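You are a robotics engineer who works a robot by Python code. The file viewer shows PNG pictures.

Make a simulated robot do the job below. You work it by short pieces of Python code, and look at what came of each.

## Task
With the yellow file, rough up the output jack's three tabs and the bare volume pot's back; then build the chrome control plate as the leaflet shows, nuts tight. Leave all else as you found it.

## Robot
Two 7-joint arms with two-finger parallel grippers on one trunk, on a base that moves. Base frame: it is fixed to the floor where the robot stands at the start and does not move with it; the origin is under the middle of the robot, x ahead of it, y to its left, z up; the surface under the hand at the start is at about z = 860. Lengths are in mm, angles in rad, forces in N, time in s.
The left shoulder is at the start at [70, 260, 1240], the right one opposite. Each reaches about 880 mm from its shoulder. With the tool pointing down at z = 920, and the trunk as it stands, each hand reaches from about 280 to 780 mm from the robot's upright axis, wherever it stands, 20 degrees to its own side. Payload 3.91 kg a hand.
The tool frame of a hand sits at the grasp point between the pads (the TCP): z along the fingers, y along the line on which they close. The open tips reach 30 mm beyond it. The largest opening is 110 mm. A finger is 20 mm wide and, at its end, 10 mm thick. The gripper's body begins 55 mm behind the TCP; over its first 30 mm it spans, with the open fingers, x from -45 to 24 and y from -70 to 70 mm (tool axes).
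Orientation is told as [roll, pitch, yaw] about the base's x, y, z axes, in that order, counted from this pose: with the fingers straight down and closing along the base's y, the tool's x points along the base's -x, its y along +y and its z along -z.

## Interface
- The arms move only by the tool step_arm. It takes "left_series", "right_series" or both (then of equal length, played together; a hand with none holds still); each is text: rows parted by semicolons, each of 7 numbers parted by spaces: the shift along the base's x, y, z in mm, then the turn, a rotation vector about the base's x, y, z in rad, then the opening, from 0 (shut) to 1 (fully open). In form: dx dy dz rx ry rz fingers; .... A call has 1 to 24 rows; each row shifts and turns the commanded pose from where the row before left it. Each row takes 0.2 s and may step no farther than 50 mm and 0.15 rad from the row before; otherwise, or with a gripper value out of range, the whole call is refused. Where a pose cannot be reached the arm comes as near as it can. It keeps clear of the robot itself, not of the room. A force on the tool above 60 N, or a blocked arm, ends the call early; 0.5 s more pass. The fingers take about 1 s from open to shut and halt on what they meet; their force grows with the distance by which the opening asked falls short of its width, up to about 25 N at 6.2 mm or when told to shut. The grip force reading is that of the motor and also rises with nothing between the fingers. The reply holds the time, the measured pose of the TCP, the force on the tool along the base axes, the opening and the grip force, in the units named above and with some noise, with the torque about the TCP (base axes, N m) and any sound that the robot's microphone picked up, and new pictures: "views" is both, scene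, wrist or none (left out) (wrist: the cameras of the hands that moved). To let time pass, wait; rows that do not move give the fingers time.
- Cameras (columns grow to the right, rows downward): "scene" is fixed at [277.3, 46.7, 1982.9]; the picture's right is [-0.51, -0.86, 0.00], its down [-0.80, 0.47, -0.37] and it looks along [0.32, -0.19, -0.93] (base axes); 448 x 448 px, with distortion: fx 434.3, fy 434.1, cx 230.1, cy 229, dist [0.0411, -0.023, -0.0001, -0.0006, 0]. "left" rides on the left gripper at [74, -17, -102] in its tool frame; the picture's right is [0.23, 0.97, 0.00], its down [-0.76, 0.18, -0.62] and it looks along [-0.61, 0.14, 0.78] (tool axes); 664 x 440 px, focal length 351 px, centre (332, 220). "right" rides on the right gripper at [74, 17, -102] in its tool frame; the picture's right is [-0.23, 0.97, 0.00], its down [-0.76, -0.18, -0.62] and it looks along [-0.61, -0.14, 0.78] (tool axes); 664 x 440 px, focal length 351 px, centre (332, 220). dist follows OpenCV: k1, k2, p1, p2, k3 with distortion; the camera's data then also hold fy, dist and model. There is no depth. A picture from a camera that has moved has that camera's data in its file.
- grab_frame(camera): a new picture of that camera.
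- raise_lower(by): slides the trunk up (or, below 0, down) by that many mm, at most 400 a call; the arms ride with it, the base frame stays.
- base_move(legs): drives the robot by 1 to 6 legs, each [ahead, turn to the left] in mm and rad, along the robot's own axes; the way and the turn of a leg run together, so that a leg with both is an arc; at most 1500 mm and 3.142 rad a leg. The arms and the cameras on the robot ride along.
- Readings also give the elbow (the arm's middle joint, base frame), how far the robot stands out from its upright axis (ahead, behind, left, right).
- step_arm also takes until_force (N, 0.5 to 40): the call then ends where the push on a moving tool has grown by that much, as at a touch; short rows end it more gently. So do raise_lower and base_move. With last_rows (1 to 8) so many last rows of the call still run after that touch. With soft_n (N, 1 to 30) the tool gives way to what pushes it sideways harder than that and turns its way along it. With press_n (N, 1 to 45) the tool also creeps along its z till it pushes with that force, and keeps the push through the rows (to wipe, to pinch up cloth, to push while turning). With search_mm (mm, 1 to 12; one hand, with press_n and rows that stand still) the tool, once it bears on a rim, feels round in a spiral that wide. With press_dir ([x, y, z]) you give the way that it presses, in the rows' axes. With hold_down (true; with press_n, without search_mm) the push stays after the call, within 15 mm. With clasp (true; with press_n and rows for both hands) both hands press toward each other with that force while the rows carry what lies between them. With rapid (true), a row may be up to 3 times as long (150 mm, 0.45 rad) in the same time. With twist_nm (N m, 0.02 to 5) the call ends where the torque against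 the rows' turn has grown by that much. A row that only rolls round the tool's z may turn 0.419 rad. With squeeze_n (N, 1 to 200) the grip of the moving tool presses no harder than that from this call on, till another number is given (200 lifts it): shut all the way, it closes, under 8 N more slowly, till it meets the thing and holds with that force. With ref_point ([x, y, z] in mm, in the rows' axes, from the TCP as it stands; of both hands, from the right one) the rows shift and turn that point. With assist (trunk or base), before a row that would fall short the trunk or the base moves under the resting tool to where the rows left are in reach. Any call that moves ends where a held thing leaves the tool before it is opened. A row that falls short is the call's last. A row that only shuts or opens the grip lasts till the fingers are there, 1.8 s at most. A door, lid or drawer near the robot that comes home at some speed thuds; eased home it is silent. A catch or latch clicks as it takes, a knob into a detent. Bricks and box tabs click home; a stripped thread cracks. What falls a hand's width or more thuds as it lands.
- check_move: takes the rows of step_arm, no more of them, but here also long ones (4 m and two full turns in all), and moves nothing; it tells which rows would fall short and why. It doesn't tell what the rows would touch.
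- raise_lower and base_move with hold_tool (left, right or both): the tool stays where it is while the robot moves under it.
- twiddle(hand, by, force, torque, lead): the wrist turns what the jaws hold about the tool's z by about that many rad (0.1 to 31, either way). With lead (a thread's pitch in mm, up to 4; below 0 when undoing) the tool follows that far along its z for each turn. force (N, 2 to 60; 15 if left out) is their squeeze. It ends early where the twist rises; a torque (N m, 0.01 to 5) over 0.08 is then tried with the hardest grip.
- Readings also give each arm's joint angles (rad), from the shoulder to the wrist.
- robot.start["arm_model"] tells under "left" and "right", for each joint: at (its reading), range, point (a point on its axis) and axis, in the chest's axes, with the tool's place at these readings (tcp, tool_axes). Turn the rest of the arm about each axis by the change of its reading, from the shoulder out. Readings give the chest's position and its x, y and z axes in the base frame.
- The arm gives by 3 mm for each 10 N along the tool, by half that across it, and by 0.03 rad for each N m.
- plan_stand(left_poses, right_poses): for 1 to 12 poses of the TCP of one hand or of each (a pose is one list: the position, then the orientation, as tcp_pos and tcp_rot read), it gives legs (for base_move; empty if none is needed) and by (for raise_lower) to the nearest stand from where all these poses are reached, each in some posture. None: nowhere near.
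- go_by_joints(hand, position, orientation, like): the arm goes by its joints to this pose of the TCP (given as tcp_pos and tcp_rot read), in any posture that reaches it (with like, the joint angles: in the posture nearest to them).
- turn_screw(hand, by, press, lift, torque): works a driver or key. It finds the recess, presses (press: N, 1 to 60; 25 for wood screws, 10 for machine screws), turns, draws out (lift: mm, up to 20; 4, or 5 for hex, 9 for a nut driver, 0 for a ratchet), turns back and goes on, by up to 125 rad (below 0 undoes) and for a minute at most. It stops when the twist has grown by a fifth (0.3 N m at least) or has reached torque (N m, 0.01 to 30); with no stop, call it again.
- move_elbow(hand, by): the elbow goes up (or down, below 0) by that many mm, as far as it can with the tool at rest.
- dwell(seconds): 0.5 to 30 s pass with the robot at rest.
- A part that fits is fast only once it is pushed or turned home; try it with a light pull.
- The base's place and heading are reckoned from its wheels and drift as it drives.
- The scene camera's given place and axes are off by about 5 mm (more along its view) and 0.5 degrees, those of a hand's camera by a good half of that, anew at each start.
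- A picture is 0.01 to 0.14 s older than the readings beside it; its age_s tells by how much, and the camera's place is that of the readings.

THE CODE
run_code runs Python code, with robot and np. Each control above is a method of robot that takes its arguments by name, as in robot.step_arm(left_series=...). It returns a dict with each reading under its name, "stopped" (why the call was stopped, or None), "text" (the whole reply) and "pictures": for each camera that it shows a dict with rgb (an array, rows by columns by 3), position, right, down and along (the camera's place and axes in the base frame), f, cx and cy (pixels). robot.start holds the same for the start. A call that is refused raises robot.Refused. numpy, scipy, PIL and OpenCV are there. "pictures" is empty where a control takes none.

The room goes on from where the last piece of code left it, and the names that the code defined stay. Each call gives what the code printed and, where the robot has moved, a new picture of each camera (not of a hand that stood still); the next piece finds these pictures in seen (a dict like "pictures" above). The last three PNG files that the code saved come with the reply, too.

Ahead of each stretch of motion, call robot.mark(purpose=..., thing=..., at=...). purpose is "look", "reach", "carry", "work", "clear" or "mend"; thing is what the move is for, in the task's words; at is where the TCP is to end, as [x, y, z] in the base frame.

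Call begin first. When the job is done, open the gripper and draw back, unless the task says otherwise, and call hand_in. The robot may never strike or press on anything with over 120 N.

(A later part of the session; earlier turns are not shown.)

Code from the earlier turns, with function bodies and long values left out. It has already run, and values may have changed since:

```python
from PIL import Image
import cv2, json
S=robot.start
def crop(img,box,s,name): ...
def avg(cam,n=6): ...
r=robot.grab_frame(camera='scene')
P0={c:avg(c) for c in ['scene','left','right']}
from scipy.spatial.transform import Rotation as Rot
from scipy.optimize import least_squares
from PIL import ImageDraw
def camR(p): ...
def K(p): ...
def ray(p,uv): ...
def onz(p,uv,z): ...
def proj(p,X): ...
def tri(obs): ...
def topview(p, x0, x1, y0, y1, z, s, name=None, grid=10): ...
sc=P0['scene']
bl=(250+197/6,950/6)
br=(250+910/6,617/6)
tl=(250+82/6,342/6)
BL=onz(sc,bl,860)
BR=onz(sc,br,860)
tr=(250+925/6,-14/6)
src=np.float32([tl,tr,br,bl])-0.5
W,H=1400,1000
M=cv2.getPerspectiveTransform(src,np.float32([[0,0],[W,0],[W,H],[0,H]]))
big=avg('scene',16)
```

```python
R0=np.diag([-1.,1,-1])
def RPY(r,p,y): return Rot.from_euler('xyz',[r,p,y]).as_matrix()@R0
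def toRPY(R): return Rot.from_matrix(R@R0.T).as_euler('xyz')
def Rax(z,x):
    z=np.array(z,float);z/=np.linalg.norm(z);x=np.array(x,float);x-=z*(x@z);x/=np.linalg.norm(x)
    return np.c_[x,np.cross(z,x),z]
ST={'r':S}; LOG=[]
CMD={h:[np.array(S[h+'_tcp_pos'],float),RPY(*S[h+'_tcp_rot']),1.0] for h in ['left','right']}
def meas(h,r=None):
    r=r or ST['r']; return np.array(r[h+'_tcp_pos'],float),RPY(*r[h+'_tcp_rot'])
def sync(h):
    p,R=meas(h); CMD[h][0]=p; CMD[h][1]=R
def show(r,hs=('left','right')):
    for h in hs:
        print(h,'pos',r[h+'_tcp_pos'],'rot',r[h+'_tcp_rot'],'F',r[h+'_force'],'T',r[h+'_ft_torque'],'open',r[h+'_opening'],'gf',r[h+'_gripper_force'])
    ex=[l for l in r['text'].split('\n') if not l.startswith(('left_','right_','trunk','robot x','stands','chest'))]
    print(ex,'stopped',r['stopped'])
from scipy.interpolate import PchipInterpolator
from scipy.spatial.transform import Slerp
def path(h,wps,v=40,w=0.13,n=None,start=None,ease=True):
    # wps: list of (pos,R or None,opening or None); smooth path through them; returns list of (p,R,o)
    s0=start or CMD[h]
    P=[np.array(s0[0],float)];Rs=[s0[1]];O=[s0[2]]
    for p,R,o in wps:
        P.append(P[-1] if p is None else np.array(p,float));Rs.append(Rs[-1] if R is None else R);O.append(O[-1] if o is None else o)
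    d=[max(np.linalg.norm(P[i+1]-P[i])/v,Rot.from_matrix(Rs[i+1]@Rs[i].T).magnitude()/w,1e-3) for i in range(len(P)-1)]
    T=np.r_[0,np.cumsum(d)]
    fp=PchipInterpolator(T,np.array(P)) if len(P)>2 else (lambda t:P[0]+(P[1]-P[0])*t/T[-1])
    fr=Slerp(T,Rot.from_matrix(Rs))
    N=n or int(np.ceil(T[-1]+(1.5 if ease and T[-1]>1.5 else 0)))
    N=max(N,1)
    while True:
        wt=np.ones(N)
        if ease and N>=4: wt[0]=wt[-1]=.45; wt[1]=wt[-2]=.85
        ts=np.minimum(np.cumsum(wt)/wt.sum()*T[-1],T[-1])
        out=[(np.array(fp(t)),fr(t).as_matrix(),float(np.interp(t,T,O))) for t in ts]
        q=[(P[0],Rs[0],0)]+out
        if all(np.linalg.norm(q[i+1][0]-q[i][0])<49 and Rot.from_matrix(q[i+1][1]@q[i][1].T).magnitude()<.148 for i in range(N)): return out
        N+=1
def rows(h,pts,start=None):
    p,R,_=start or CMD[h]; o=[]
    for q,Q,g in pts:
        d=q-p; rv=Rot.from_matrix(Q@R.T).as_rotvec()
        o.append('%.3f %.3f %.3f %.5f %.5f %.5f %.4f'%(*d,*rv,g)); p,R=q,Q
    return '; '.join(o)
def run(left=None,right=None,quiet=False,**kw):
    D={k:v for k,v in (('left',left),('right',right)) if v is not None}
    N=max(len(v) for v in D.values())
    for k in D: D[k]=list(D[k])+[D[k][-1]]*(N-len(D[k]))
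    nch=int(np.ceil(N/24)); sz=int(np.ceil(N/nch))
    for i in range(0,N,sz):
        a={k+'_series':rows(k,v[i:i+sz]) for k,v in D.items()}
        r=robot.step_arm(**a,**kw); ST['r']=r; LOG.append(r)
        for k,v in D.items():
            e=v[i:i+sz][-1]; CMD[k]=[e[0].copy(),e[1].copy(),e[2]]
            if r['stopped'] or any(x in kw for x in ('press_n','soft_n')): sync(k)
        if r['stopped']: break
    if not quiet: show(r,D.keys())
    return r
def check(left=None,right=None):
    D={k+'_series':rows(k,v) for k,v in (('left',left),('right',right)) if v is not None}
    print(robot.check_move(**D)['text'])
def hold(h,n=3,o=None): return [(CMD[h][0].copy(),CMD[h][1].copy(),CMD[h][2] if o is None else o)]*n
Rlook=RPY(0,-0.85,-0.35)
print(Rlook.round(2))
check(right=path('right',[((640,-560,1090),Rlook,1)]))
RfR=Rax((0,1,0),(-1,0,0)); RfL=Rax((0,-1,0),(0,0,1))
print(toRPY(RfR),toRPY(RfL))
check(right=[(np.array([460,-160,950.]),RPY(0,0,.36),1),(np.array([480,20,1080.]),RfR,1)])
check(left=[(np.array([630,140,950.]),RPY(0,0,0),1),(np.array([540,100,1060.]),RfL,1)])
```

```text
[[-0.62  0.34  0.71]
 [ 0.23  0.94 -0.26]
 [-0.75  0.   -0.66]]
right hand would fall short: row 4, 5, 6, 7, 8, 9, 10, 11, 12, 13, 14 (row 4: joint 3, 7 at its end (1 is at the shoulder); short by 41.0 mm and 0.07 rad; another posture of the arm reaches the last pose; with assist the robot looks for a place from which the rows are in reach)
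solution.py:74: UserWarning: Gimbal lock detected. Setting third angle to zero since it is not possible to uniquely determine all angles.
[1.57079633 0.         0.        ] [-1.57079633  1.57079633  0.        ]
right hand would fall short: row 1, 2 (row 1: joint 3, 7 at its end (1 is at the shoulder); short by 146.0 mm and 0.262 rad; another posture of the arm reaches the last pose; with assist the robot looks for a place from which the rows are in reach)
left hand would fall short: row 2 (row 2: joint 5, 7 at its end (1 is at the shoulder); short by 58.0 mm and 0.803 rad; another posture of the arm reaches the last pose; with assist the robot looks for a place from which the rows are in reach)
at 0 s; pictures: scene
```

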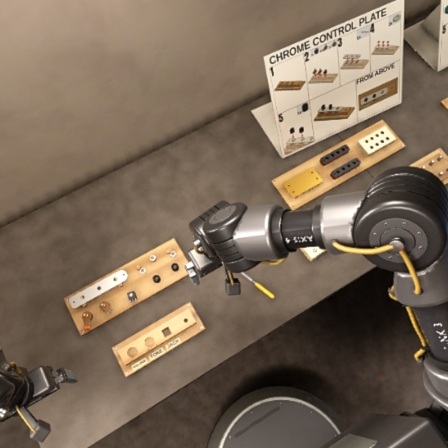

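```python
AM=S['arm_model']
def fk(h,q,chest=None,full=False):
    m=AM[h]; R=np.eye(3);t=np.zeros(3); pts=[];axs=[]
    for i in range(7):
        a=np.array(m['axis'][i]);a=a/np.linalg.norm(a);p=np.array(m['point'][i])
        pts.append(R@p+t);axs.append(R@a)
        Ri=Rot.from_rotvec(a*(q[i]-m['at'][i])).as_matrix()
        t=R@(p-Ri@p)+t;R=R@Ri
    c=np.array([0,0,1240.]) if chest is None else np.array(chest)
    P=R@np.array(m['tcp'])+t+c; Q=R@R0
    if full: return P,Q,np.array(pts)+c,np.array(axs)
    return P,Q
def ik(h,p,R,q0,chest=None,wq=0.02,marg=0.0):
    rg=np.array(AM[h]['range']); lo=rg[:,0]+marg;hi=rg[:,1]-marg; q0=np.clip(q0,lo+1e-4,hi-1e-4)
    def f(q):
        P,Q=fk(h,q,chest); return np.r_[(P-p)/100,Rot.from_matrix(Q@R.T).as_rotvec(),wq*(q-q0)]
    def J(q):
        P,Q,pts,axs=fk(h,q,chest,True); return np.vstack([np.cross(axs,P-pts).T/100,axs.T,wq*np.eye(7)])
    s=least_squares(f,q0,J,bounds=(lo,hi),max_nfev=60); e=f(s.x)
    return s.x,np.linalg.norm(e[:3])*100,np.linalg.norm(e[3:6])
def margin(h,q):
    rg=np.array(AM[h]['range']); return np.minimum(q-rg[:,0],rg[:,1]-q).min()
def family(h,p,R,n=40,chest=None,marg=0.0):
    rg=np.array(AM[h]['range']); out=[]; rs=np.random.RandomState(0)
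    for i in range(n):
        q,e,er=ik(h,np.array(p,float),R,rs.uniform(rg[:,0],rg[:,1]),chest,wq=0.002,marg=marg)
        if e<1 and er<.01 and all(np.abs(q-o).max()>.25 for o in out): out.append(q)
    out.sort(key=lambda q:q[2])
    for q in out: print('  ',q.round(2),'elbow',fk(h,q,chest,True)[2][3].round(0),'m %.2f'%margin(h,q))
    if not out: print('   none')
    return out
for h,p,R in [('right',(460,-160,892),RPY(0,0,.36)),('right',(460,-160,892),RPY(0,0,.36+np.pi)),('right',(640,-560,1090),Rlook),('right',(480,20,1080),RfR),('left',(630,140,905),RPY(0,0,0)),('left',(504,150,915),RPY(0,0,0)),('left',(540,100,1060),RfL)]:
    print(h,p,toRPY(R).round(2)); family(h,p,R)
```

```text
right (460, -160, 892) [0.   0.   0.36]
   [ 1.94  0.12 -2.57  1.97 -0.58  0.04  2.88] elbow [ 431. -290. 1353.] m 0.00
   [ 1.65  0.37 -2.02  1.93 -1.15 -0.07  2.74] elbow [ 433. -371. 1256.] m 0.26
   [ 1.45  0.42 -1.7   1.9  -1.43 -0.16  2.69] elbow [ 425. -388. 1195.] m 0.03
right (460, -160, 892) [ 0.    0.   -2.78]
   [ 1.88  0.2  -2.43  1.96 -0.73  0.02 -0.3 ] elbow [ 434. -316. 1332.] m 0.13
   [ 1.73  0.33 -2.15  1.94 -1.03 -0.04 -0.37] elbow [ 434. -358. 1281.] m 0.42
   [ 1.43  0.43 -1.67  1.9  -1.47 -0.17 -0.46] elbow [ 423. -388. 1187.] m 0.00
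right (640, -560, 1090) [-0.   -0.85 -0.35]
   [ 1.71  1.19 -1.63  1.63 -0.98 -0.52  2.2 ] elbow [ 239. -599. 1261.] m 0.49
   [ 1.37  1.17 -1.14  1.61 -1.11 -0.61  2.1 ] elbow [ 243. -598. 1219.] m 0.35
   [ 0.94  0.96 -0.3   1.55 -1.41 -0.86  1.87] elbow [ 269. -565. 1130.] m 0.05
   [-0.73  2.46 -0.02  1.7  -0.2  -0.27  2.74] elbow [ 290. -499. 1437.] m 0.10
   [ 0.79  0.33  0.22  1.63  0.95 -1.66 -0.93] elbow [ 344. -390. 1013.] m 0.34
   [ 0.76  0.27  0.39  1.69  0.42 -1.64 -0.55] elbow [ 340. -373.  998.] m 0.36
   [ 0.76  0.24  0.49  1.7   0.08 -1.64 -0.33] elbow [ 341. -364.  996.] m 0.37
   [ 0.79  0.21  0.62  1.69 -0.31 -1.64 -0.06] elbow [ 347. -358. 1000.] m 0.36
   [ 0.84  0.2   0.75  1.65 -0.78 -1.66  0.26] elbow [ 359. -357. 1013.] m 0.35
   [ 0.93  0.21  0.87  1.57 -1.3  -1.69  0.64] elbow [ 375. -363. 1038.] m 0.17
   [-1.07  2.02  0.94  1.65 -0.8  -0.43  2.33] elbow [ 241. -591. 1314.] m 0.09
   [ 1.54 -0.1   1.35  1.57  1.32 -0.77 -2.49] elbow [ 449. -253. 1235.] m 0.15
   [ 1.76 -0.09  1.7   1.61  1.09 -0.59 -2.66] elbow [ 443. -256. 1309.] m 0.31
   [ 1.97 -0.02  2.03  1.65  0.85 -0.45 -2.83] elbow [ 424. -281. 1374.] m 0.17
right (480, 20, 1080) [1.57 0.   0.  ]
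   [ 1.39  0.6  -1.89  1.91  0.27  0.28  2.85] elbow [ 391. -451. 1172.] m 0.15
   [ 1.17  0.63 -1.52  1.92 -0.04  0.28  2.76] elbow [ 368. -458. 1115.] m 0.25
   [ 1.01  0.61 -1.26  1.91 -0.27  0.28  2.69] elbow [ 353. -452. 1074.] m 0.31
   [ 0.79  0.5  -0.86  1.9  -0.64  0.24  2.58] elbow [ 328. -420. 1012.] m 0.42
   [ 0.56  0.04 -0.1   1.82 -1.47  0.01  2.38] elbow [ 297. -271.  936.] m 0.00
left (630, 140, 905) [0. 0. 0.]
   [ 1.54  0.14 -1.83  0.99 -1.34  0.12  2.44] elbow [ 448.  282. 1222.] m 0.13
left (504, 150, 915) [0. 0. 0.]
   [ 1.65  0.35 -1.92  1.76 -1.24  0.01  2.97] elbow [ 435.  361. 1258.] m 0.03
   [ 1.49  0.38 -1.66  1.73 -1.47 -0.09  2.92] elbow [ 432.  370. 1209.] m 0.00
left (540, 100, 1060) [-1.57  1.57  0.  ]
   [ 1.59  0.67 -2.35  1.66  0.74  0.61 -1.62] elbow [ 381.  477. 1225.] m 0.21
   [ 1.34  0.79 -1.83  1.69  0.23  0.67 -1.84] elbow [ 348.  508. 1168.] m 0.74
   [ 0.86  0.7  -0.9   1.67 -0.63  0.63 -2.2 ] elbow [ 313.  486. 1057.] m 0.80
   [ 0.72  0.53 -0.49  1.61 -1.06  0.52 -2.38] elbow [ 310.  440. 1008.] m 0.40
   [ 0.67  0.32 -0.12  1.53 -1.47  0.33 -2.52] elbow [316. 376. 976.] m 0.00
at 0 s; pictures: none, as the robot has not moved
```

```python
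Rlook=Rax((1,-0.25,-0.1),(0,0,1))
Rfile=RPY(0,0,.36-np.pi)
RfR=Rax((0,1,0),(1,0,0)); RfL=Rax((0,-1,0),(0,0,-1))
for h,p,R in [('right',(640,-590,1060),Rlook),('right',(480,60,1060),RfR),('left',(540,100,1080),RfL),('left',(690,204,905),RPY(0,0,0)),('left',(690,204,905),RPY(0,0,-np.pi/2)),('left',(504,151,925),RPY(0,0,-np.pi/2)),('right',(680,86,900),RPY(0,0,-np.pi/2)),('right',(504,198,925),RPY(0,0,-np.pi/2)),('left',(680,-4,900),RPY(0,0,-np.pi/2))]:
    print(h,p,toRPY(R).round(2)); family(h,p,R,n=25)
def jpath(h,q0,q1,n=40):
    return [fk(h,q0+(q1-q0)*t) for t in np.linspace(0,1,n)]
```

```text
right (640, -590, 1060) [0.   1.47 2.9 ]
   [ 0.89  1.31 -1.3   1.68  0.39 -0.55 -1.75] elbow [ 172. -619. 1167.] m 0.84
   [ 0.3   1.11 -0.37  1.69  0.12 -0.51 -2.02] elbow [ 150. -594. 1078.] m 0.83
   [-1.11  2.23 -0.06  1.63  0.87 -0.81 -1.14] elbow [ 291. -560. 1316.] m 0.04
   [ 0.22  0.91 -0.03  1.69 -0.07 -0.51 -2.22] elbow [ 151. -558. 1019.] m 0.78
   [ 0.46  0.29  0.73  1.65 -0.67 -0.67 -2.87] elbow [ 250. -387.  931.] m 0.13
   [ 0.77  0.04  1.22  1.62 -0.94 -0.88  3.  ] elbow [ 340. -303.  976.] m 0.00
   [ 1.21 -0.07  1.83  1.61 -1.03 -1.19  2.39] elbow [ 422. -265. 1099.] m 0.34
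   [ 1.7   0.06  2.15  1.67  0.46 -1.37  0.51] elbow [ 445. -310. 1273.] m 0.42
   [ 1.77  0.17  2.21  1.64  0.82 -1.32  0.07] elbow [ 435. -349. 1295.] m 0.35
   [ 1.85  0.32  2.36  1.61  1.01 -1.22 -0.32] elbow [ 415. -399. 1318.] m 0.20
   [ 1.94  0.49  2.57  1.61  1.05 -1.09 -0.62] elbow [ 383. -453. 1334.] m 0.00
right (480, 60, 1060) [-1.57  0.   -3.14]
   [ 1.55  0.39 -2.27  1.83  0.65  0.19 -0.19] elbow [ 429. -381. 1213.] m 0.29
   [ 1.22  0.52 -1.68  1.85  0.1   0.24 -0.38] elbow [ 392. -422. 1120.] m 0.66
   [ 0.94  0.49 -1.2   1.85 -0.34  0.23 -0.53] elbow [ 357. -412. 1044.] m 0.67
   [ 0.79  0.41 -0.92  1.83 -0.6   0.2  -0.62] elbow [ 336. -388. 1002.] m 0.68
   [ 0.62  0.22 -0.53  1.8  -1.01  0.1  -0.76] elbow [ 308. -327.  952.] m 0.46
   [ 0.53 -0.06 -0.12  1.73 -1.47 -0.08 -0.88] elbow [ 288. -234.  930.] m 0.00
left (540, 100, 1080) [-1.57 -1.57  0.  ]
   [ 1.3   0.82 -1.67  1.72  0.09  0.66  1.28] elbow [ 340.  514. 1161.] m 0.79
   [ 0.95  0.75 -1.02  1.71 -0.49  0.63  1.04] elbow [ 319.  499. 1083.] m 0.81
   [ 0.72  0.49 -0.38  1.63 -1.16  0.47  0.78] elbow [ 315.  427. 1004.] m 0.30
   [ 0.69  0.32 -0.11  1.57 -1.47  0.32  0.69] elbow [322. 377. 982.] m 0.00
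left (690, 204, 905) [0. 0. 0.]
   [ 1.58  0.01 -2.3   0.57 -1.13  0.6   2.26] elbow [ 449.  242. 1223.] m 0.27
   [ 0.92 -0.06 -0.17  0.94  0.32 -1.87 -0.16] elbow [ 389.  231. 1036.] m 0.13
   [ 0.91 -0.08 -0.01  0.96 -0.14 -1.87  0.2 ] elbow [ 387.  231. 1033.] m 0.13
   [ 1.17  0.02  0.05  0.42 -1.24 -1.61  1.2 ] elbow [ 430.  269. 1119.] m 0.23
   [ 1.34 -0.21  0.39  0.11  1.28 -1.13 -1.14] elbow [ 439.  192. 1185.] m 0.07
   [ 1.55 -0.17  2.22  0.47  1.21  0.56 -1.98] elbow [ 446.  220. 1212.] m 0.23
left (690, 204, 905) [ 0.    0.   -1.57]
   [ 1.54 -0.01 -2.22  0.45 -1.22  0.56  0.58] elbow [ 447.  231. 1211.] m 0.24
   [ 1.38  0.02 -0.51  0.04 -1.26 -1.04 -0.27] elbow [ 447.  253. 1196.] m 0.00
   [ 1.23  0.04 -0.1   0.31 -1.28 -1.46 -0.3 ] elbow [ 436.  272. 1142.] m 0.19
   [ 1.19 -0.2  -0.04  0.36  1.26 -1.53 -2.63] elbow [ 425.  184. 1131.] m 0.20
   [ 0.92 -0.08  0.03  0.95 -0.24 -1.87 -1.29] elbow [ 388.  231. 1035.] m 0.13
   [ 0.97 -0.08  0.18  0.84 -0.7  -1.87 -0.93] elbow [ 398.  236. 1050.] m 0.14
   [ 1.53 -0.16  2.2   0.41  1.24  0.56  2.78] elbow [ 446.  226. 1208.] m 0.22
   [ 1.67 -0.2   2.57  0.79  0.83  0.71  2.32] elbow [ 444.  200. 1253.] m 0.00
left (504, 151, 925) [ 0.    0.   -1.57]
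   [ 1.74  0.32 -2.04  1.79 -1.13  0.07  1.44] elbow [ 434.  354. 1288.] m 0.33
   [ 1.52  0.38 -1.67  1.74 -1.47 -0.07  1.36] elbow [ 432.  372. 1219.] m 0.00
right (680, 86, 900) [ 0.    0.   -1.57]
   none
right (504, 198, 925) [ 0.    0.   -1.57]
   none
left (680, -4, 900) [ 0.    0.   -1.57]
   [ 1.11 -0.4  -0.2   0.45  0.31 -1.6  -1.44] elbow [ 393.  106. 1113.] m 0.00
   [ 1.24 -0.33 -0.17  0.22 -0.52 -1.46 -0.69] elbow [ 417.  134. 1152.] m 0.07
   [ 1.09 -0.35 -0.17  0.5  -0.16 -1.62 -1.03] elbow [ 398.  125. 1105.] m 0.05
at 0 s; pictures: none, as the robot has not moved
```

```python
def best(h,p,R,chest,q0):
    bestm=-1;bq=None
    for m in [0.0,0.1,0.2,0.3,0.4]:
        q,e,er=ik(h,np.array(p,float),R,np.array(q0),chest,wq=0.003,marg=m)
        if e<.7 and er<.007: bestm=m;bq=q
        else: break
    return bestm,bq
qL=[1.7,.3,-2.0,1.5,-1.1,.1,1.4];qR=[1.7,.3,-2.1,1.9,-1.0,0,-.3]
poses=[('left',(690,204,905),-1.57),('left',(630,140,905),0),('left',(638,259,910),-.3),('left',(504,105,910),0),('left',(504,198,915),0),('left',(504,151,925),-1.57),('left',(680,-4,900),-1.57),('left',(680,86,900),-1.57),('right',(465,-160,892),-2.78),('right',(680,-4,900),-1.57),('right',(680,86,900),-1.57),('right',(504,105,925),-1.57),('right',(504,198,925),-1.57)]
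for cx in [0,60,100,140]:
    for cz in [1200,1240,1290]:
        print(cx,cz,[best(h,p,RPY(0,0,y),(cx,0,cz),qL if h=='left' else qR)[0] for h,p,y in poses])
for z in [100,200,300,400]: print(z,onz(sc,(262,390),z),onz(sc,(215,425),z))
crop(big['rgb'],(150,300,448,448),4,'a.png')
```

```text
0 1200 [0.3, 0.3, 0.3, 0.0, 0.1, 0.4, -1, 0.1, 0.4, -1, -1, 0.0, -1]
0 1240 [0.3, 0.3, 0.3, 0.0, 0.1, 0.4, -1, 0.1, 0.4, -1, -1, 0.0, -1]
0 1290 [0.2, 0.4, 0.4, 0.1, 0.1, 0.4, -1, -1, 0.4, -1, -1, 0.0, -1]
60 1200 [0.3, 0.2, 0.3, -1, -1, 0.4, 0.1, 0.3, 0.3, 0.1, -1, 0.1, -1]
60 1240 [0.3, 0.2, 0.4, -1, -1, 0.4, 0.1, 0.4, 0.3, 0.1, -1, 0.1, -1]
60 1290 [0.4, 0.3, 0.4, -1, 0.0, 0.4, 0.0, 0.3, 0.4, 0.1, -1, 0.1, -1]
100 1200 [0.3, 0.1, 0.3, -1, -1, 0.2, 0.2, 0.4, 0.1, 0.2, -1, 0.1, -1]
100 1240 [0.4, 0.1, 0.4, -1, -1, 0.3, 0.2, 0.4, 0.2, 0.2, -1, 0.1, -1]
100 1290 [0.4, 0.2, 0.4, -1, -1, 0.4, 0.2, 0.4, 0.3, 0.2, -1, 0.1, -1]
140 1200 [0.4, -1, 0.3, -1, -1, 0.1, 0.3, 0.4, 0.0, 0.3, 0.0, 0.1, -1]
140 1240 [0.4, 0.0, 0.4, -1, -1, 0.1, 0.3, 0.4, 0.1, 0.3, 0.0, 0.1, -1]
140 1290 [0.4, 0.1, 0.4, -1, -1, 0.2, 0.3, 0.4, 0.2, 0.3, 0.0, 0.0, -1]
100 [252.18489355 -88.71681593 100.        ] [238.18783012 138.60310108 100.        ]
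200 [253.51874593 -81.52488773 200.        ] [240.26506045 133.72216736 200.        ]
300 [254.85259831 -74.33295954 300.        ] [242.34229078 128.84123364 300.        ]
400 [256.18645069 -67.14103135 400.        ] [244.41952111 123.96029991 400.        ]
at 0 s; pictures: a.png
```

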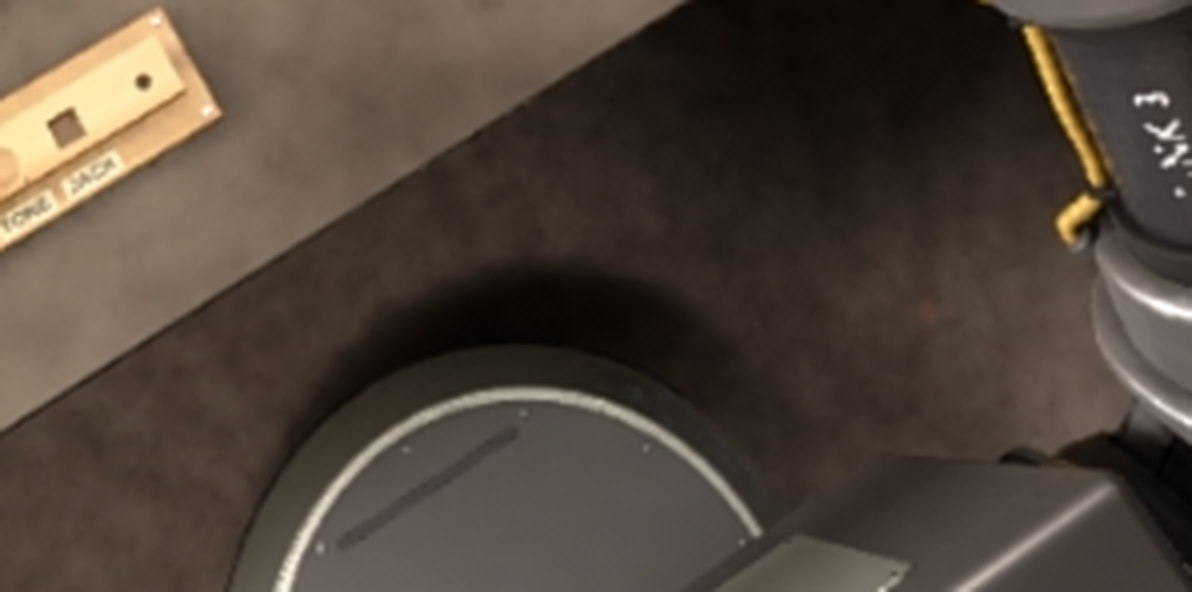

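```python
robot.mark(purpose='reach',thing='parts board and jig',at=[602,-69,1115])
r=robot.base_move(legs=[[80,0]]); ST['r']=r; print(r['text'])
sync('left');sync('right')
CH=np.array(r['chest position'])
Rlook=Rax((1,-0.25,-0.1),(0,0,1))
q0=np.array(r['right_joint angles'])
ql,e,er=ik('right',np.array([650,-590,1060.]),Rlook,np.array([1.3,1.3,-1.8,1.7,.4,-.55,-1.6]),CH); print(ql,e,er)
jp=jpath('right',q0,ql,7)
for p,R in jp: print(p.round(0),R[:,2].round(2),R[:,0].round(2))
```

```text
clock: 1.7
left_tcp_pos: [572.0, 364.3, 1043.7]
left_tcp_rot: [-0.001, 0.002, -0.002]
left_force: [0.8, -0.5, -0.1]
left_ft_torque: [-0.03, -0.02, -0.01]
left_opening: 110.0
left_gripper_force: 0.0
left_joint angles: [1.946, 0.871, -1.899, 1.899, -1.461, 0.215, 2.571]
left_elbow: [401.7, 528.8, 1328.5]
right_tcp_pos: [603.3, -69.1, 1114.3]
right_tcp_rot: [-0.001, 0.002, -0.003]
right_force: [-0.2, 0.5, -0.4]
right_ft_torque: [0.02, -0.02, 0.03]
right_opening: 110.0
right_gripper_force: 0.1
right_joint angles: [2.349, -0.014, -2.395, 1.702, -0.658, 0.677, -3.011]
right_elbow: [435.9, -233.4, 1490.2]
trunk travel left (down, up): [-750.0, 190.0]
robot x, y, heading: [79.8, 0.9, -0.006]
stands out: [571.0, 284.0, 608.0, 328.0]
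chest position: [79.8, 1.2, 1239.8]
chest axes: [[1.0, -0.001, -0.0004], [0.001, 1.0, -0.0004], [0.0004, 0.0004, 1.0]]
[ 1.2318524   1.46931734 -1.85279218  1.87578024  0.61232271 -0.59948553
 -1.75631524] 0.00839853708996668 0.0002601315783854669
[ 523.  -69. 1115.] [ 0.  0. -1.] [-1. -0. -0.]
[ 548.  -47. 1085.] [ 0.02  0.4  -0.91] [-0.97  0.23  0.08]
[ 586.  -59. 1079.] [ 0.18  0.7  -0.69] [-0.82  0.49  0.29]
[ 632. -125. 1079.] [ 0.46  0.77 -0.44] [-0.52  0.63  0.57]
[ 662. -250. 1071.] [ 0.76  0.6  -0.25] [-0.16  0.55  0.82]
[ 646. -416. 1058.] [ 0.97  0.22 -0.15] [0.08 0.28 0.96]
[ 570. -591. 1060.] [ 0.97 -0.24 -0.1 ] [ 0.09 -0.02  1.  ]
at 2 s; pictures: scene, right, left
```

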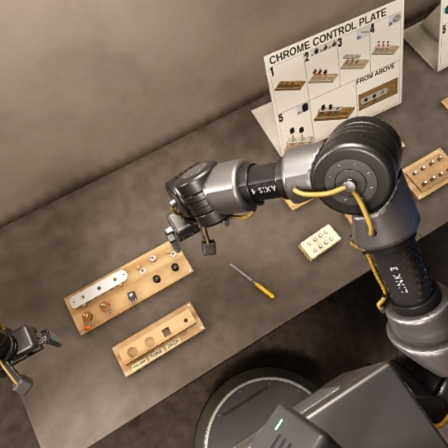

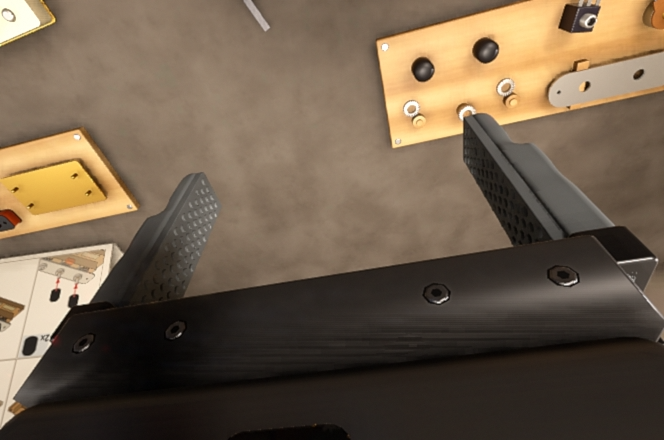

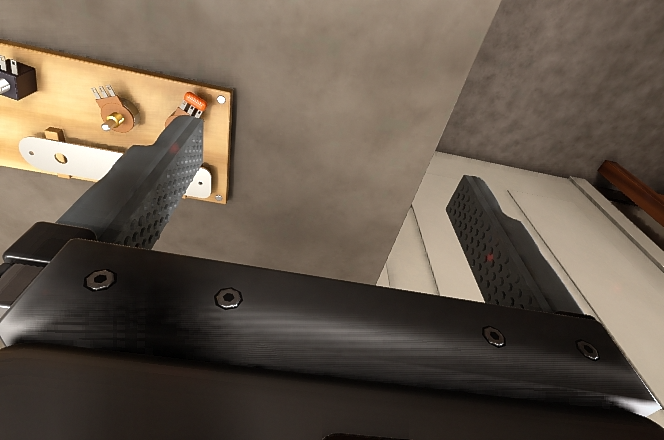

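```python
P1={c:avg(c) for c in ['scene','left','right']}
pl=np.array([640,-560,1065.])
for mid in [None,((660,-230,1100),Rax((0.6,0.35,-0.6),(-0.3,0.6,0.5))),((660,-250,1090),Rax((0.7,0.5,-0.35),(-0.2,0.55,0.8)))]:
    w=([] if mid is None else [(mid[0],mid[1],1)])+[(pl,Rlook,1)]
    pp=path('right',w); print(len(pp))
    if len(pp)>24: pp=pp[1::2]+[pp[-1]]
    check(right=pp)
```

```text
25
right hand would fall short: row 1, 2, 3, 4, 5, 6, 7, 8, 9, 10, 11, 12, 13 (row 1: joint 3, 7 at its end (1 is at the shoulder); short by 14.0 mm and 0.087 rad; another posture of the arm reaches the last pose; with assist the robot looks for a place from which the rows are in reach)
28
every row is in reach
28
every row is in reach
at 2 s; pictures: scene
```

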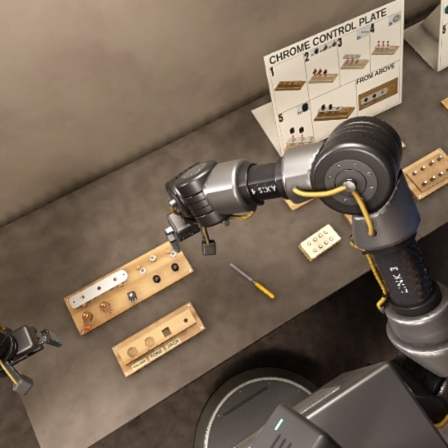

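```python
pp=path('right',[((630,-270,1095),Rax((0.6,0.35,-0.6),(-0.3,0.6,0.5)),1),(pl,Rlook,1)],w=.14)
check(right=pp[1::2]+[pp[-1]])
robot.mark(purpose='look',thing='leaflet',at=pl.tolist())
r=run(right=pp); print(r['right_joint angles'])
PL=avg('right',8)
Image.fromarray(PL['rgb']).resize((1660,1100),Image.LANCZOS).save('a.png')
```

```text
every row is in reach
right pos [639.3, -561.8, 1065.2] rot [0.046, 1.471, 2.943] F [-0.4, 0.4, -0.1] T [-0.01, 0.03, 0.0] open 110.0 gf 0.0
['clock: 7.9', "right joints allow a turn about the tool's z of: [4.712, -1.047]"] stopped None
[1.454, 1.457, -2.117, 1.983, 0.703, -0.689, -1.833]
at 8 s; pictures: scene, right, a.png
```

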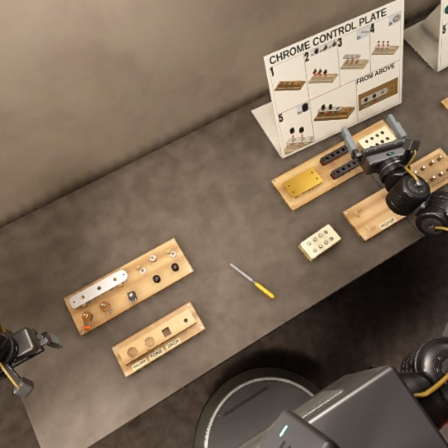

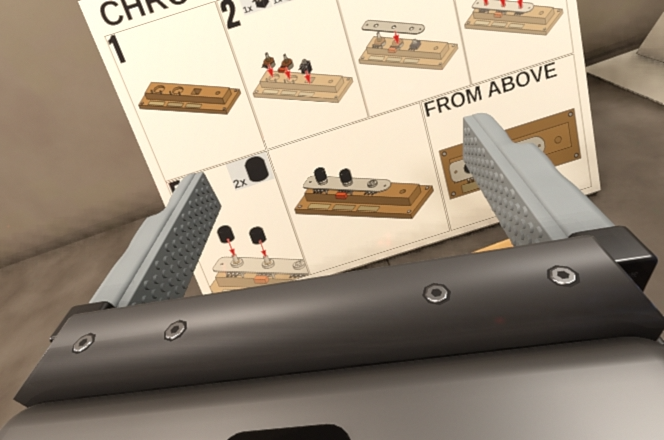

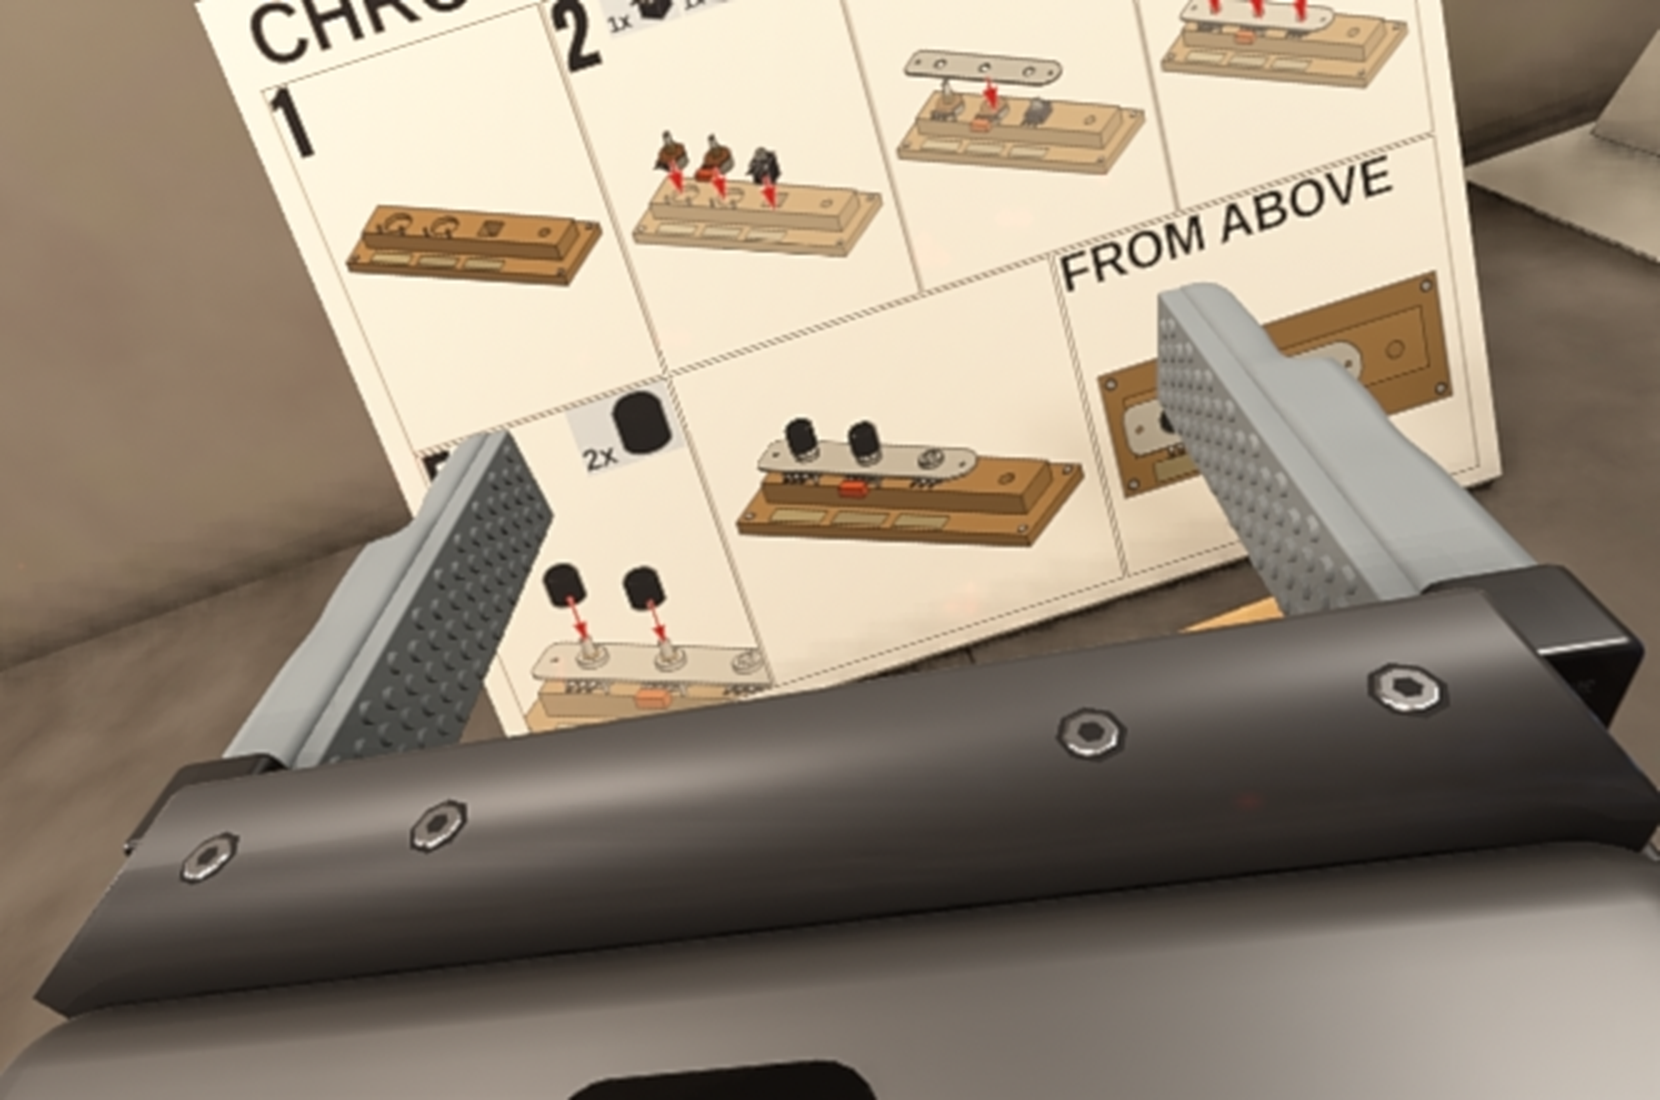

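```python
crop(PL['rgb'],(285,155,440,230),9,'a.png')
crop(PL['rgb'],(240,0,470,110),6.5,'b.png')
crop(PL['rgb'],(195,150,320,300),8,'c.png')
```

```text
at 8 s; pictures: a.png, b.png, c.png
```

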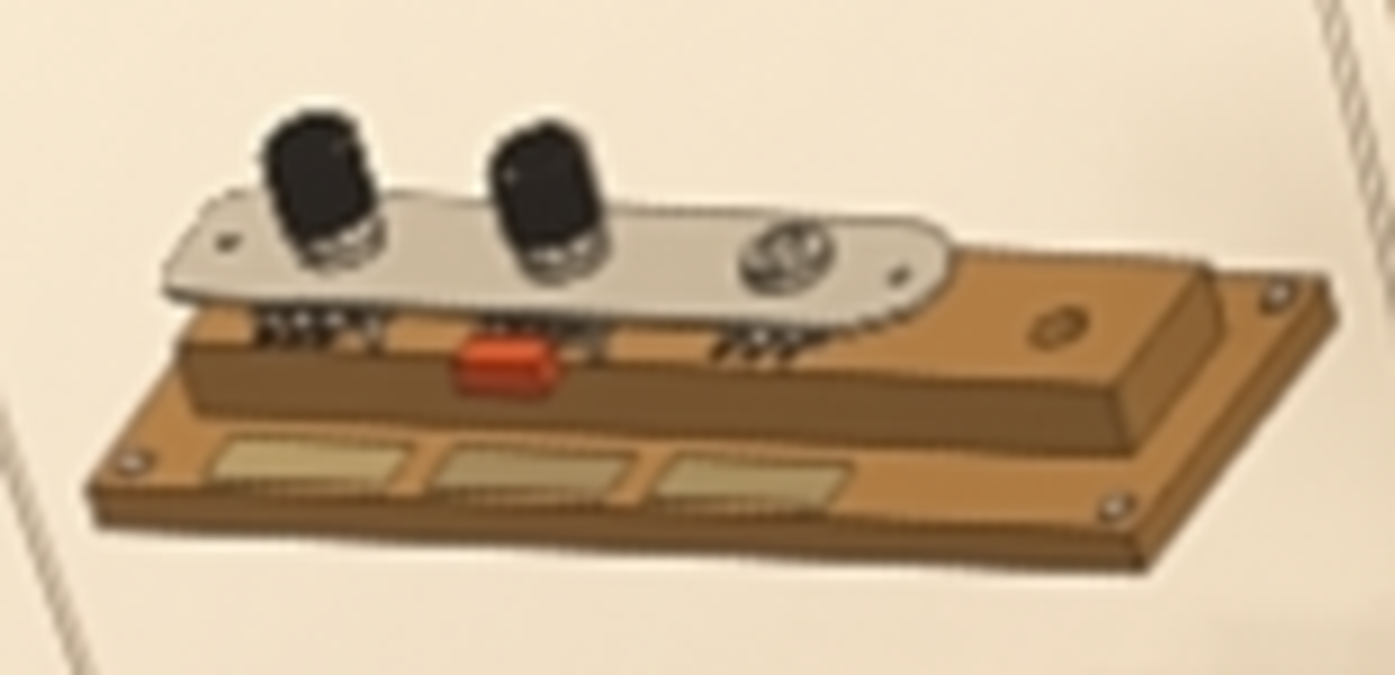

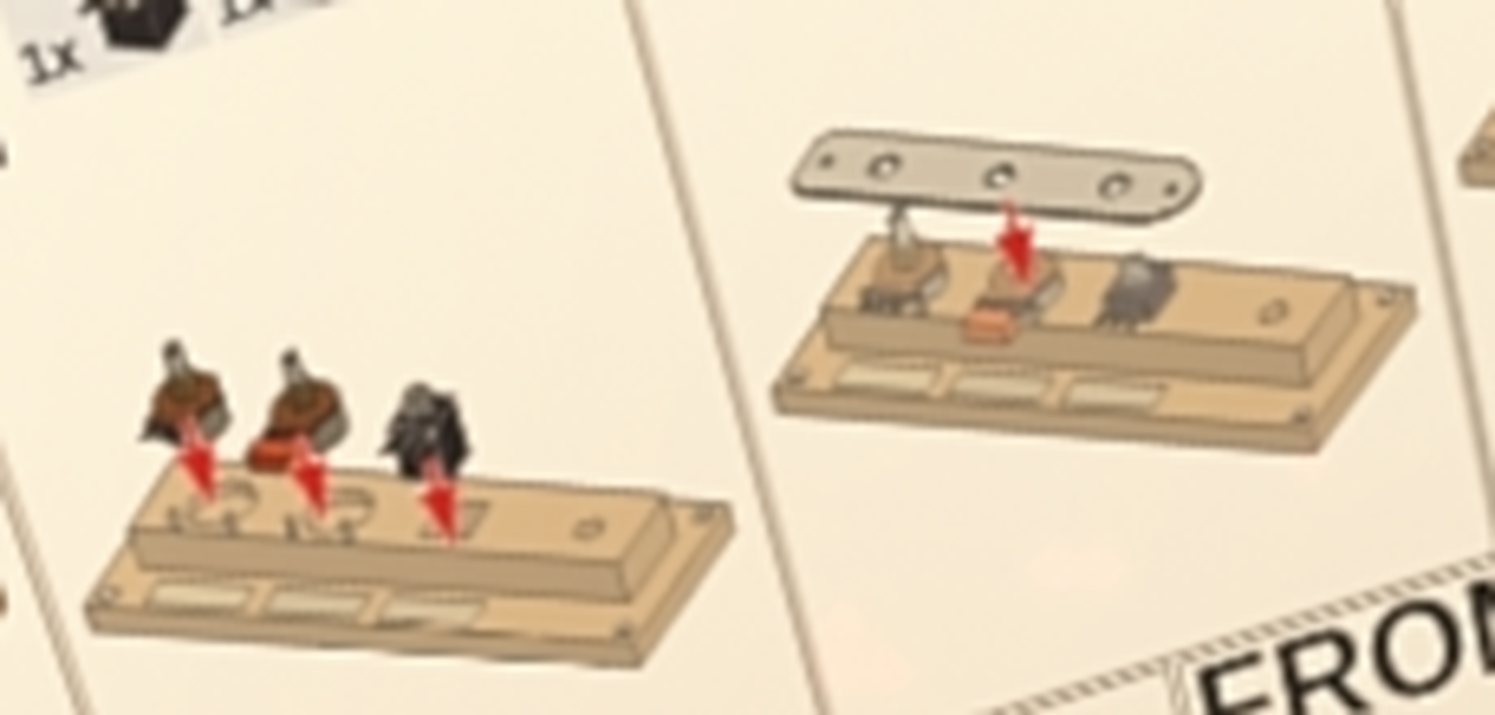

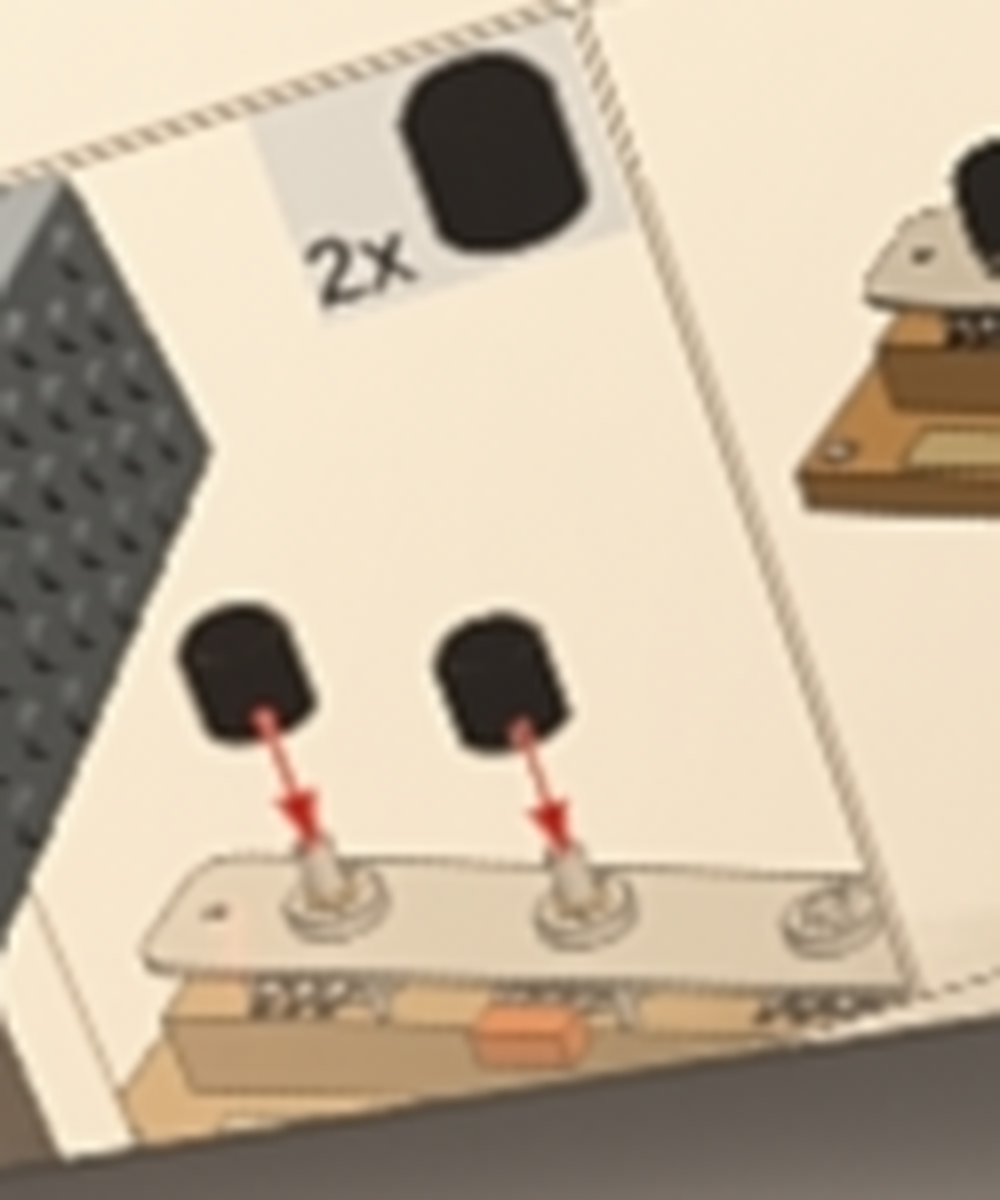

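```python
def toolcam(h,p,r):
    t,R=meas(h,r)
    return R.T@(p['position']-t), camR(p)@R
for h in ['left','right']:
    print(h,toolcam(h,S['pictures'][h],S))
print(toolcam('right',PL,ST['r']))
def zoom(p,c,half,s,name=None,marks=(),ticks=True):
    hx,hy=(half,half) if np.isscalar(half) else half
    x0=int(round(c[0]-hx));y0=int(round(c[1]-hy))
    I=Image.fromarray(p['rgb']).crop((x0,y0,x0+2*hx,y0+2*hy)).resize((2*hx*s,2*hy*s),Image.BICUBIC); d=ImageDraw.Draw(I)
    T=lambda u:((u[0]-x0+.5)*s,(u[1]-y0+.5)*s)
    if ticks:
        st=10 if s>=4 else 20
        for x in range((x0//st+1)*st,x0+2*hx,st):
            X=T((x,0))[0]; d.line([(X,0),(X,7)],fill=(0,255,255)); d.text((X-8,8),str(x),fill=(0,255,255))
            for y in range((y0//st+1)*st,y0+2*hy,st):
                Y=T((0,y))[1]; d.point([(X,Y),(X+1,Y),(X,Y+1),(X+1,Y+1)],fill=(0,255,255))
        for y in range((y0//st+1)*st,y0+2*hy,st):
            Y=T((0,y))[1]; d.line([(0,Y),(7,Y)],fill=(0,255,255)); d.text((9,Y-5),str(y),fill=(0,255,255))
    for m in marks:
        m=np.array(m)
        if m.ndim==1:
            X,Y=T(m); d.line([(X-5,Y),(X+5,Y)],fill=(255,0,0)); d.line([(X,Y-5),(X,Y+5)],fill=(255,0,0))
        else: d.line([T(u) for u in m],fill=(255,0,0))
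    if name: I.save(name)
    return I
def sheet(ims,name,cols=None):
    cols=cols or len(ims); w=max(i.width for i in ims);h=max(i.height for i in ims)
    o=Image.new('RGB',(w*cols,h*((len(ims)+cols-1)//cols)))
    for k,i in enumerate(ims): o.paste(i,((k%cols)*w,(k//cols)*h))
    o.save(name)
ims=[]
for h in ['left','right']:
    p=P0[h]; t,R=meas(h,S); p=dict(S['pictures'][h],rgb=p['rgb'])
    for sy in (-1,1):
        L=np.array([[10,55*sy,0],[10,55*sy,30],[-10,55*sy,30],[-10,55*sy,0]])@R.T+t
        uv=proj(p,L); print(h,sy,uv.round(1)[1:3])
        ims.append(zoom(p,uv[1:3].mean(0),36,9,marks=[uv]))
sheet(ims,'a.png',2)
```

```text
left (array([  72.80286363,  -15.20281968, -102.81209715]), array([[ 2.26906326e-01,  9.73916449e-01, -5.18577751e-04],
       [-7.61425110e-01,  1.77067333e-01, -6.23601605e-01],
       [-6.07244038e-01,  1.41894007e-01,  7.81742137e-01]]))
right (array([  74.11766295,   17.62589116, -101.6       ]), array([[-2.26594793e-01,  9.73989102e-01,  1.67799433e-04],
       [-7.61062700e-01, -1.76950774e-01, -6.24076911e-01],
       [-6.07814418e-01, -1.41540284e-01,  7.81362900e-01]]))
(array([  73.28766582,   18.10069862, -102.4266701 ]), array([[-0.22644115,  0.9740225 ,  0.00213928],
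       [-0.76203651, -0.17578977, -0.62321611],
       [-0.60665045, -0.14275198,  0.78204674]]))
left -1 [[195.5 111.9]
 [195.9 156.7]]
left 1 [[456.7 167.9]
 [437.8 204.3]]
right -1 [[202.5 172.8]
 [221.7 208.8]]
right 1 [[462.9 117.4]
 [462.9 161.7]]
at 8 s; pictures: a.png
```

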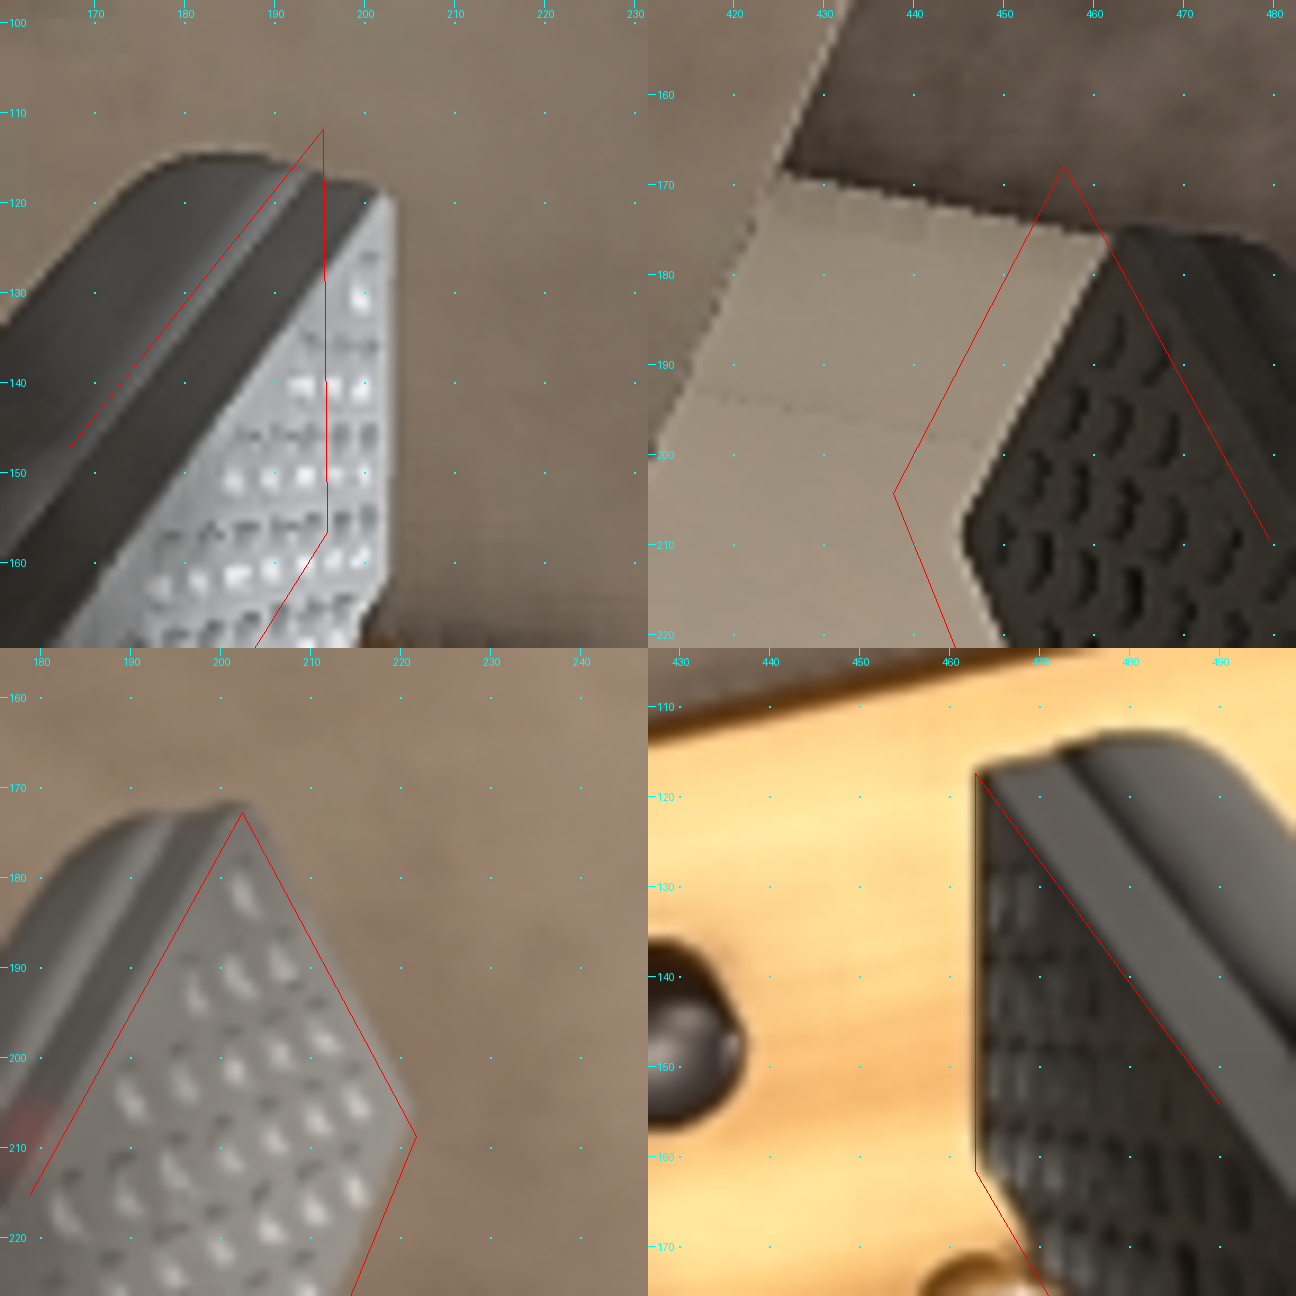

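```python
for h in ['left','right']:
    ps=[robot.grab_frame(camera=h)['pictures'][h] for i in range(5)]
    for p in ps: print(h,p['position'],p['right'],p['along'],p['f'])
P2={c:avg(c) for c in ['scene','left']}
print(CMD)
```

```text
left [ 497.1  347.3 1146.6] [-0.226   0.9741 -0.0014] [ 0.6075  0.1398 -0.7819] 350.6
left [ 497.1  347.3 1146.6] [-0.226   0.9741 -0.0014] [ 0.6075  0.1398 -0.7819] 350.6
left [ 497.1  347.3 1146.6] [-0.226   0.9741 -0.0014] [ 0.6075  0.1398 -0.7819] 350.6
left [ 497.1  347.3 1146.6] [-0.226   0.9741 -0.0014] [ 0.6075  0.1398 -0.7819] 350.6
left [ 497.1  347.3 1146.6] [-0.226   0.9741 -0.0014] [ 0.6075  0.1398 -0.7819] 350.6
right [ 543.2 -556.1 1148.4] [-0.2557 -0.9411 -0.2211] [ 0.7302 -0.0382 -0.6821] 350.6
right [ 543.2 -556.1 1148.4] [-0.2557 -0.9411 -0.2211] [ 0.7302 -0.0382 -0.6821] 350.6
right [ 543.2 -556.1 1148.4] [-0.2557 -0.9411 -0.2211] [ 0.7302 -0.0382 -0.6821] 350.6
right [ 543.2 -556.1 1148.4] [-0.2557 -0.9411 -0.2211] [ 0.7302 -0.0382 -0.6821] 350.6
right [ 543.2 -556.1 1148.4] [-0.2557 -0.9411 -0.2211] [ 0.7302 -0.0382 -0.6821] 350.6
{'left': [array([ 572. ,  364.3, 1043.7]), array([[-9.99996000e-01,  1.99799767e-03, -2.00199367e-03],
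       [ 1.99999467e-03,  9.99997504e-01, -9.95997841e-04],
       [ 1.99999867e-03, -9.99997833e-04, -9.99997500e-01]]), 1.0], 'right': [array([ 640., -560., 1065.]), array([[ 9.36778426e-02, -2.42535625e-01,  9.65609099e-01],
       [-2.34194606e-02, -9.70142500e-01, -2.41402275e-01],
       [ 9.95327077e-01,  1.11022302e-16, -9.65609099e-02]]), 1.0]}
at 8 s; pictures: none, as the robot has not moved
```

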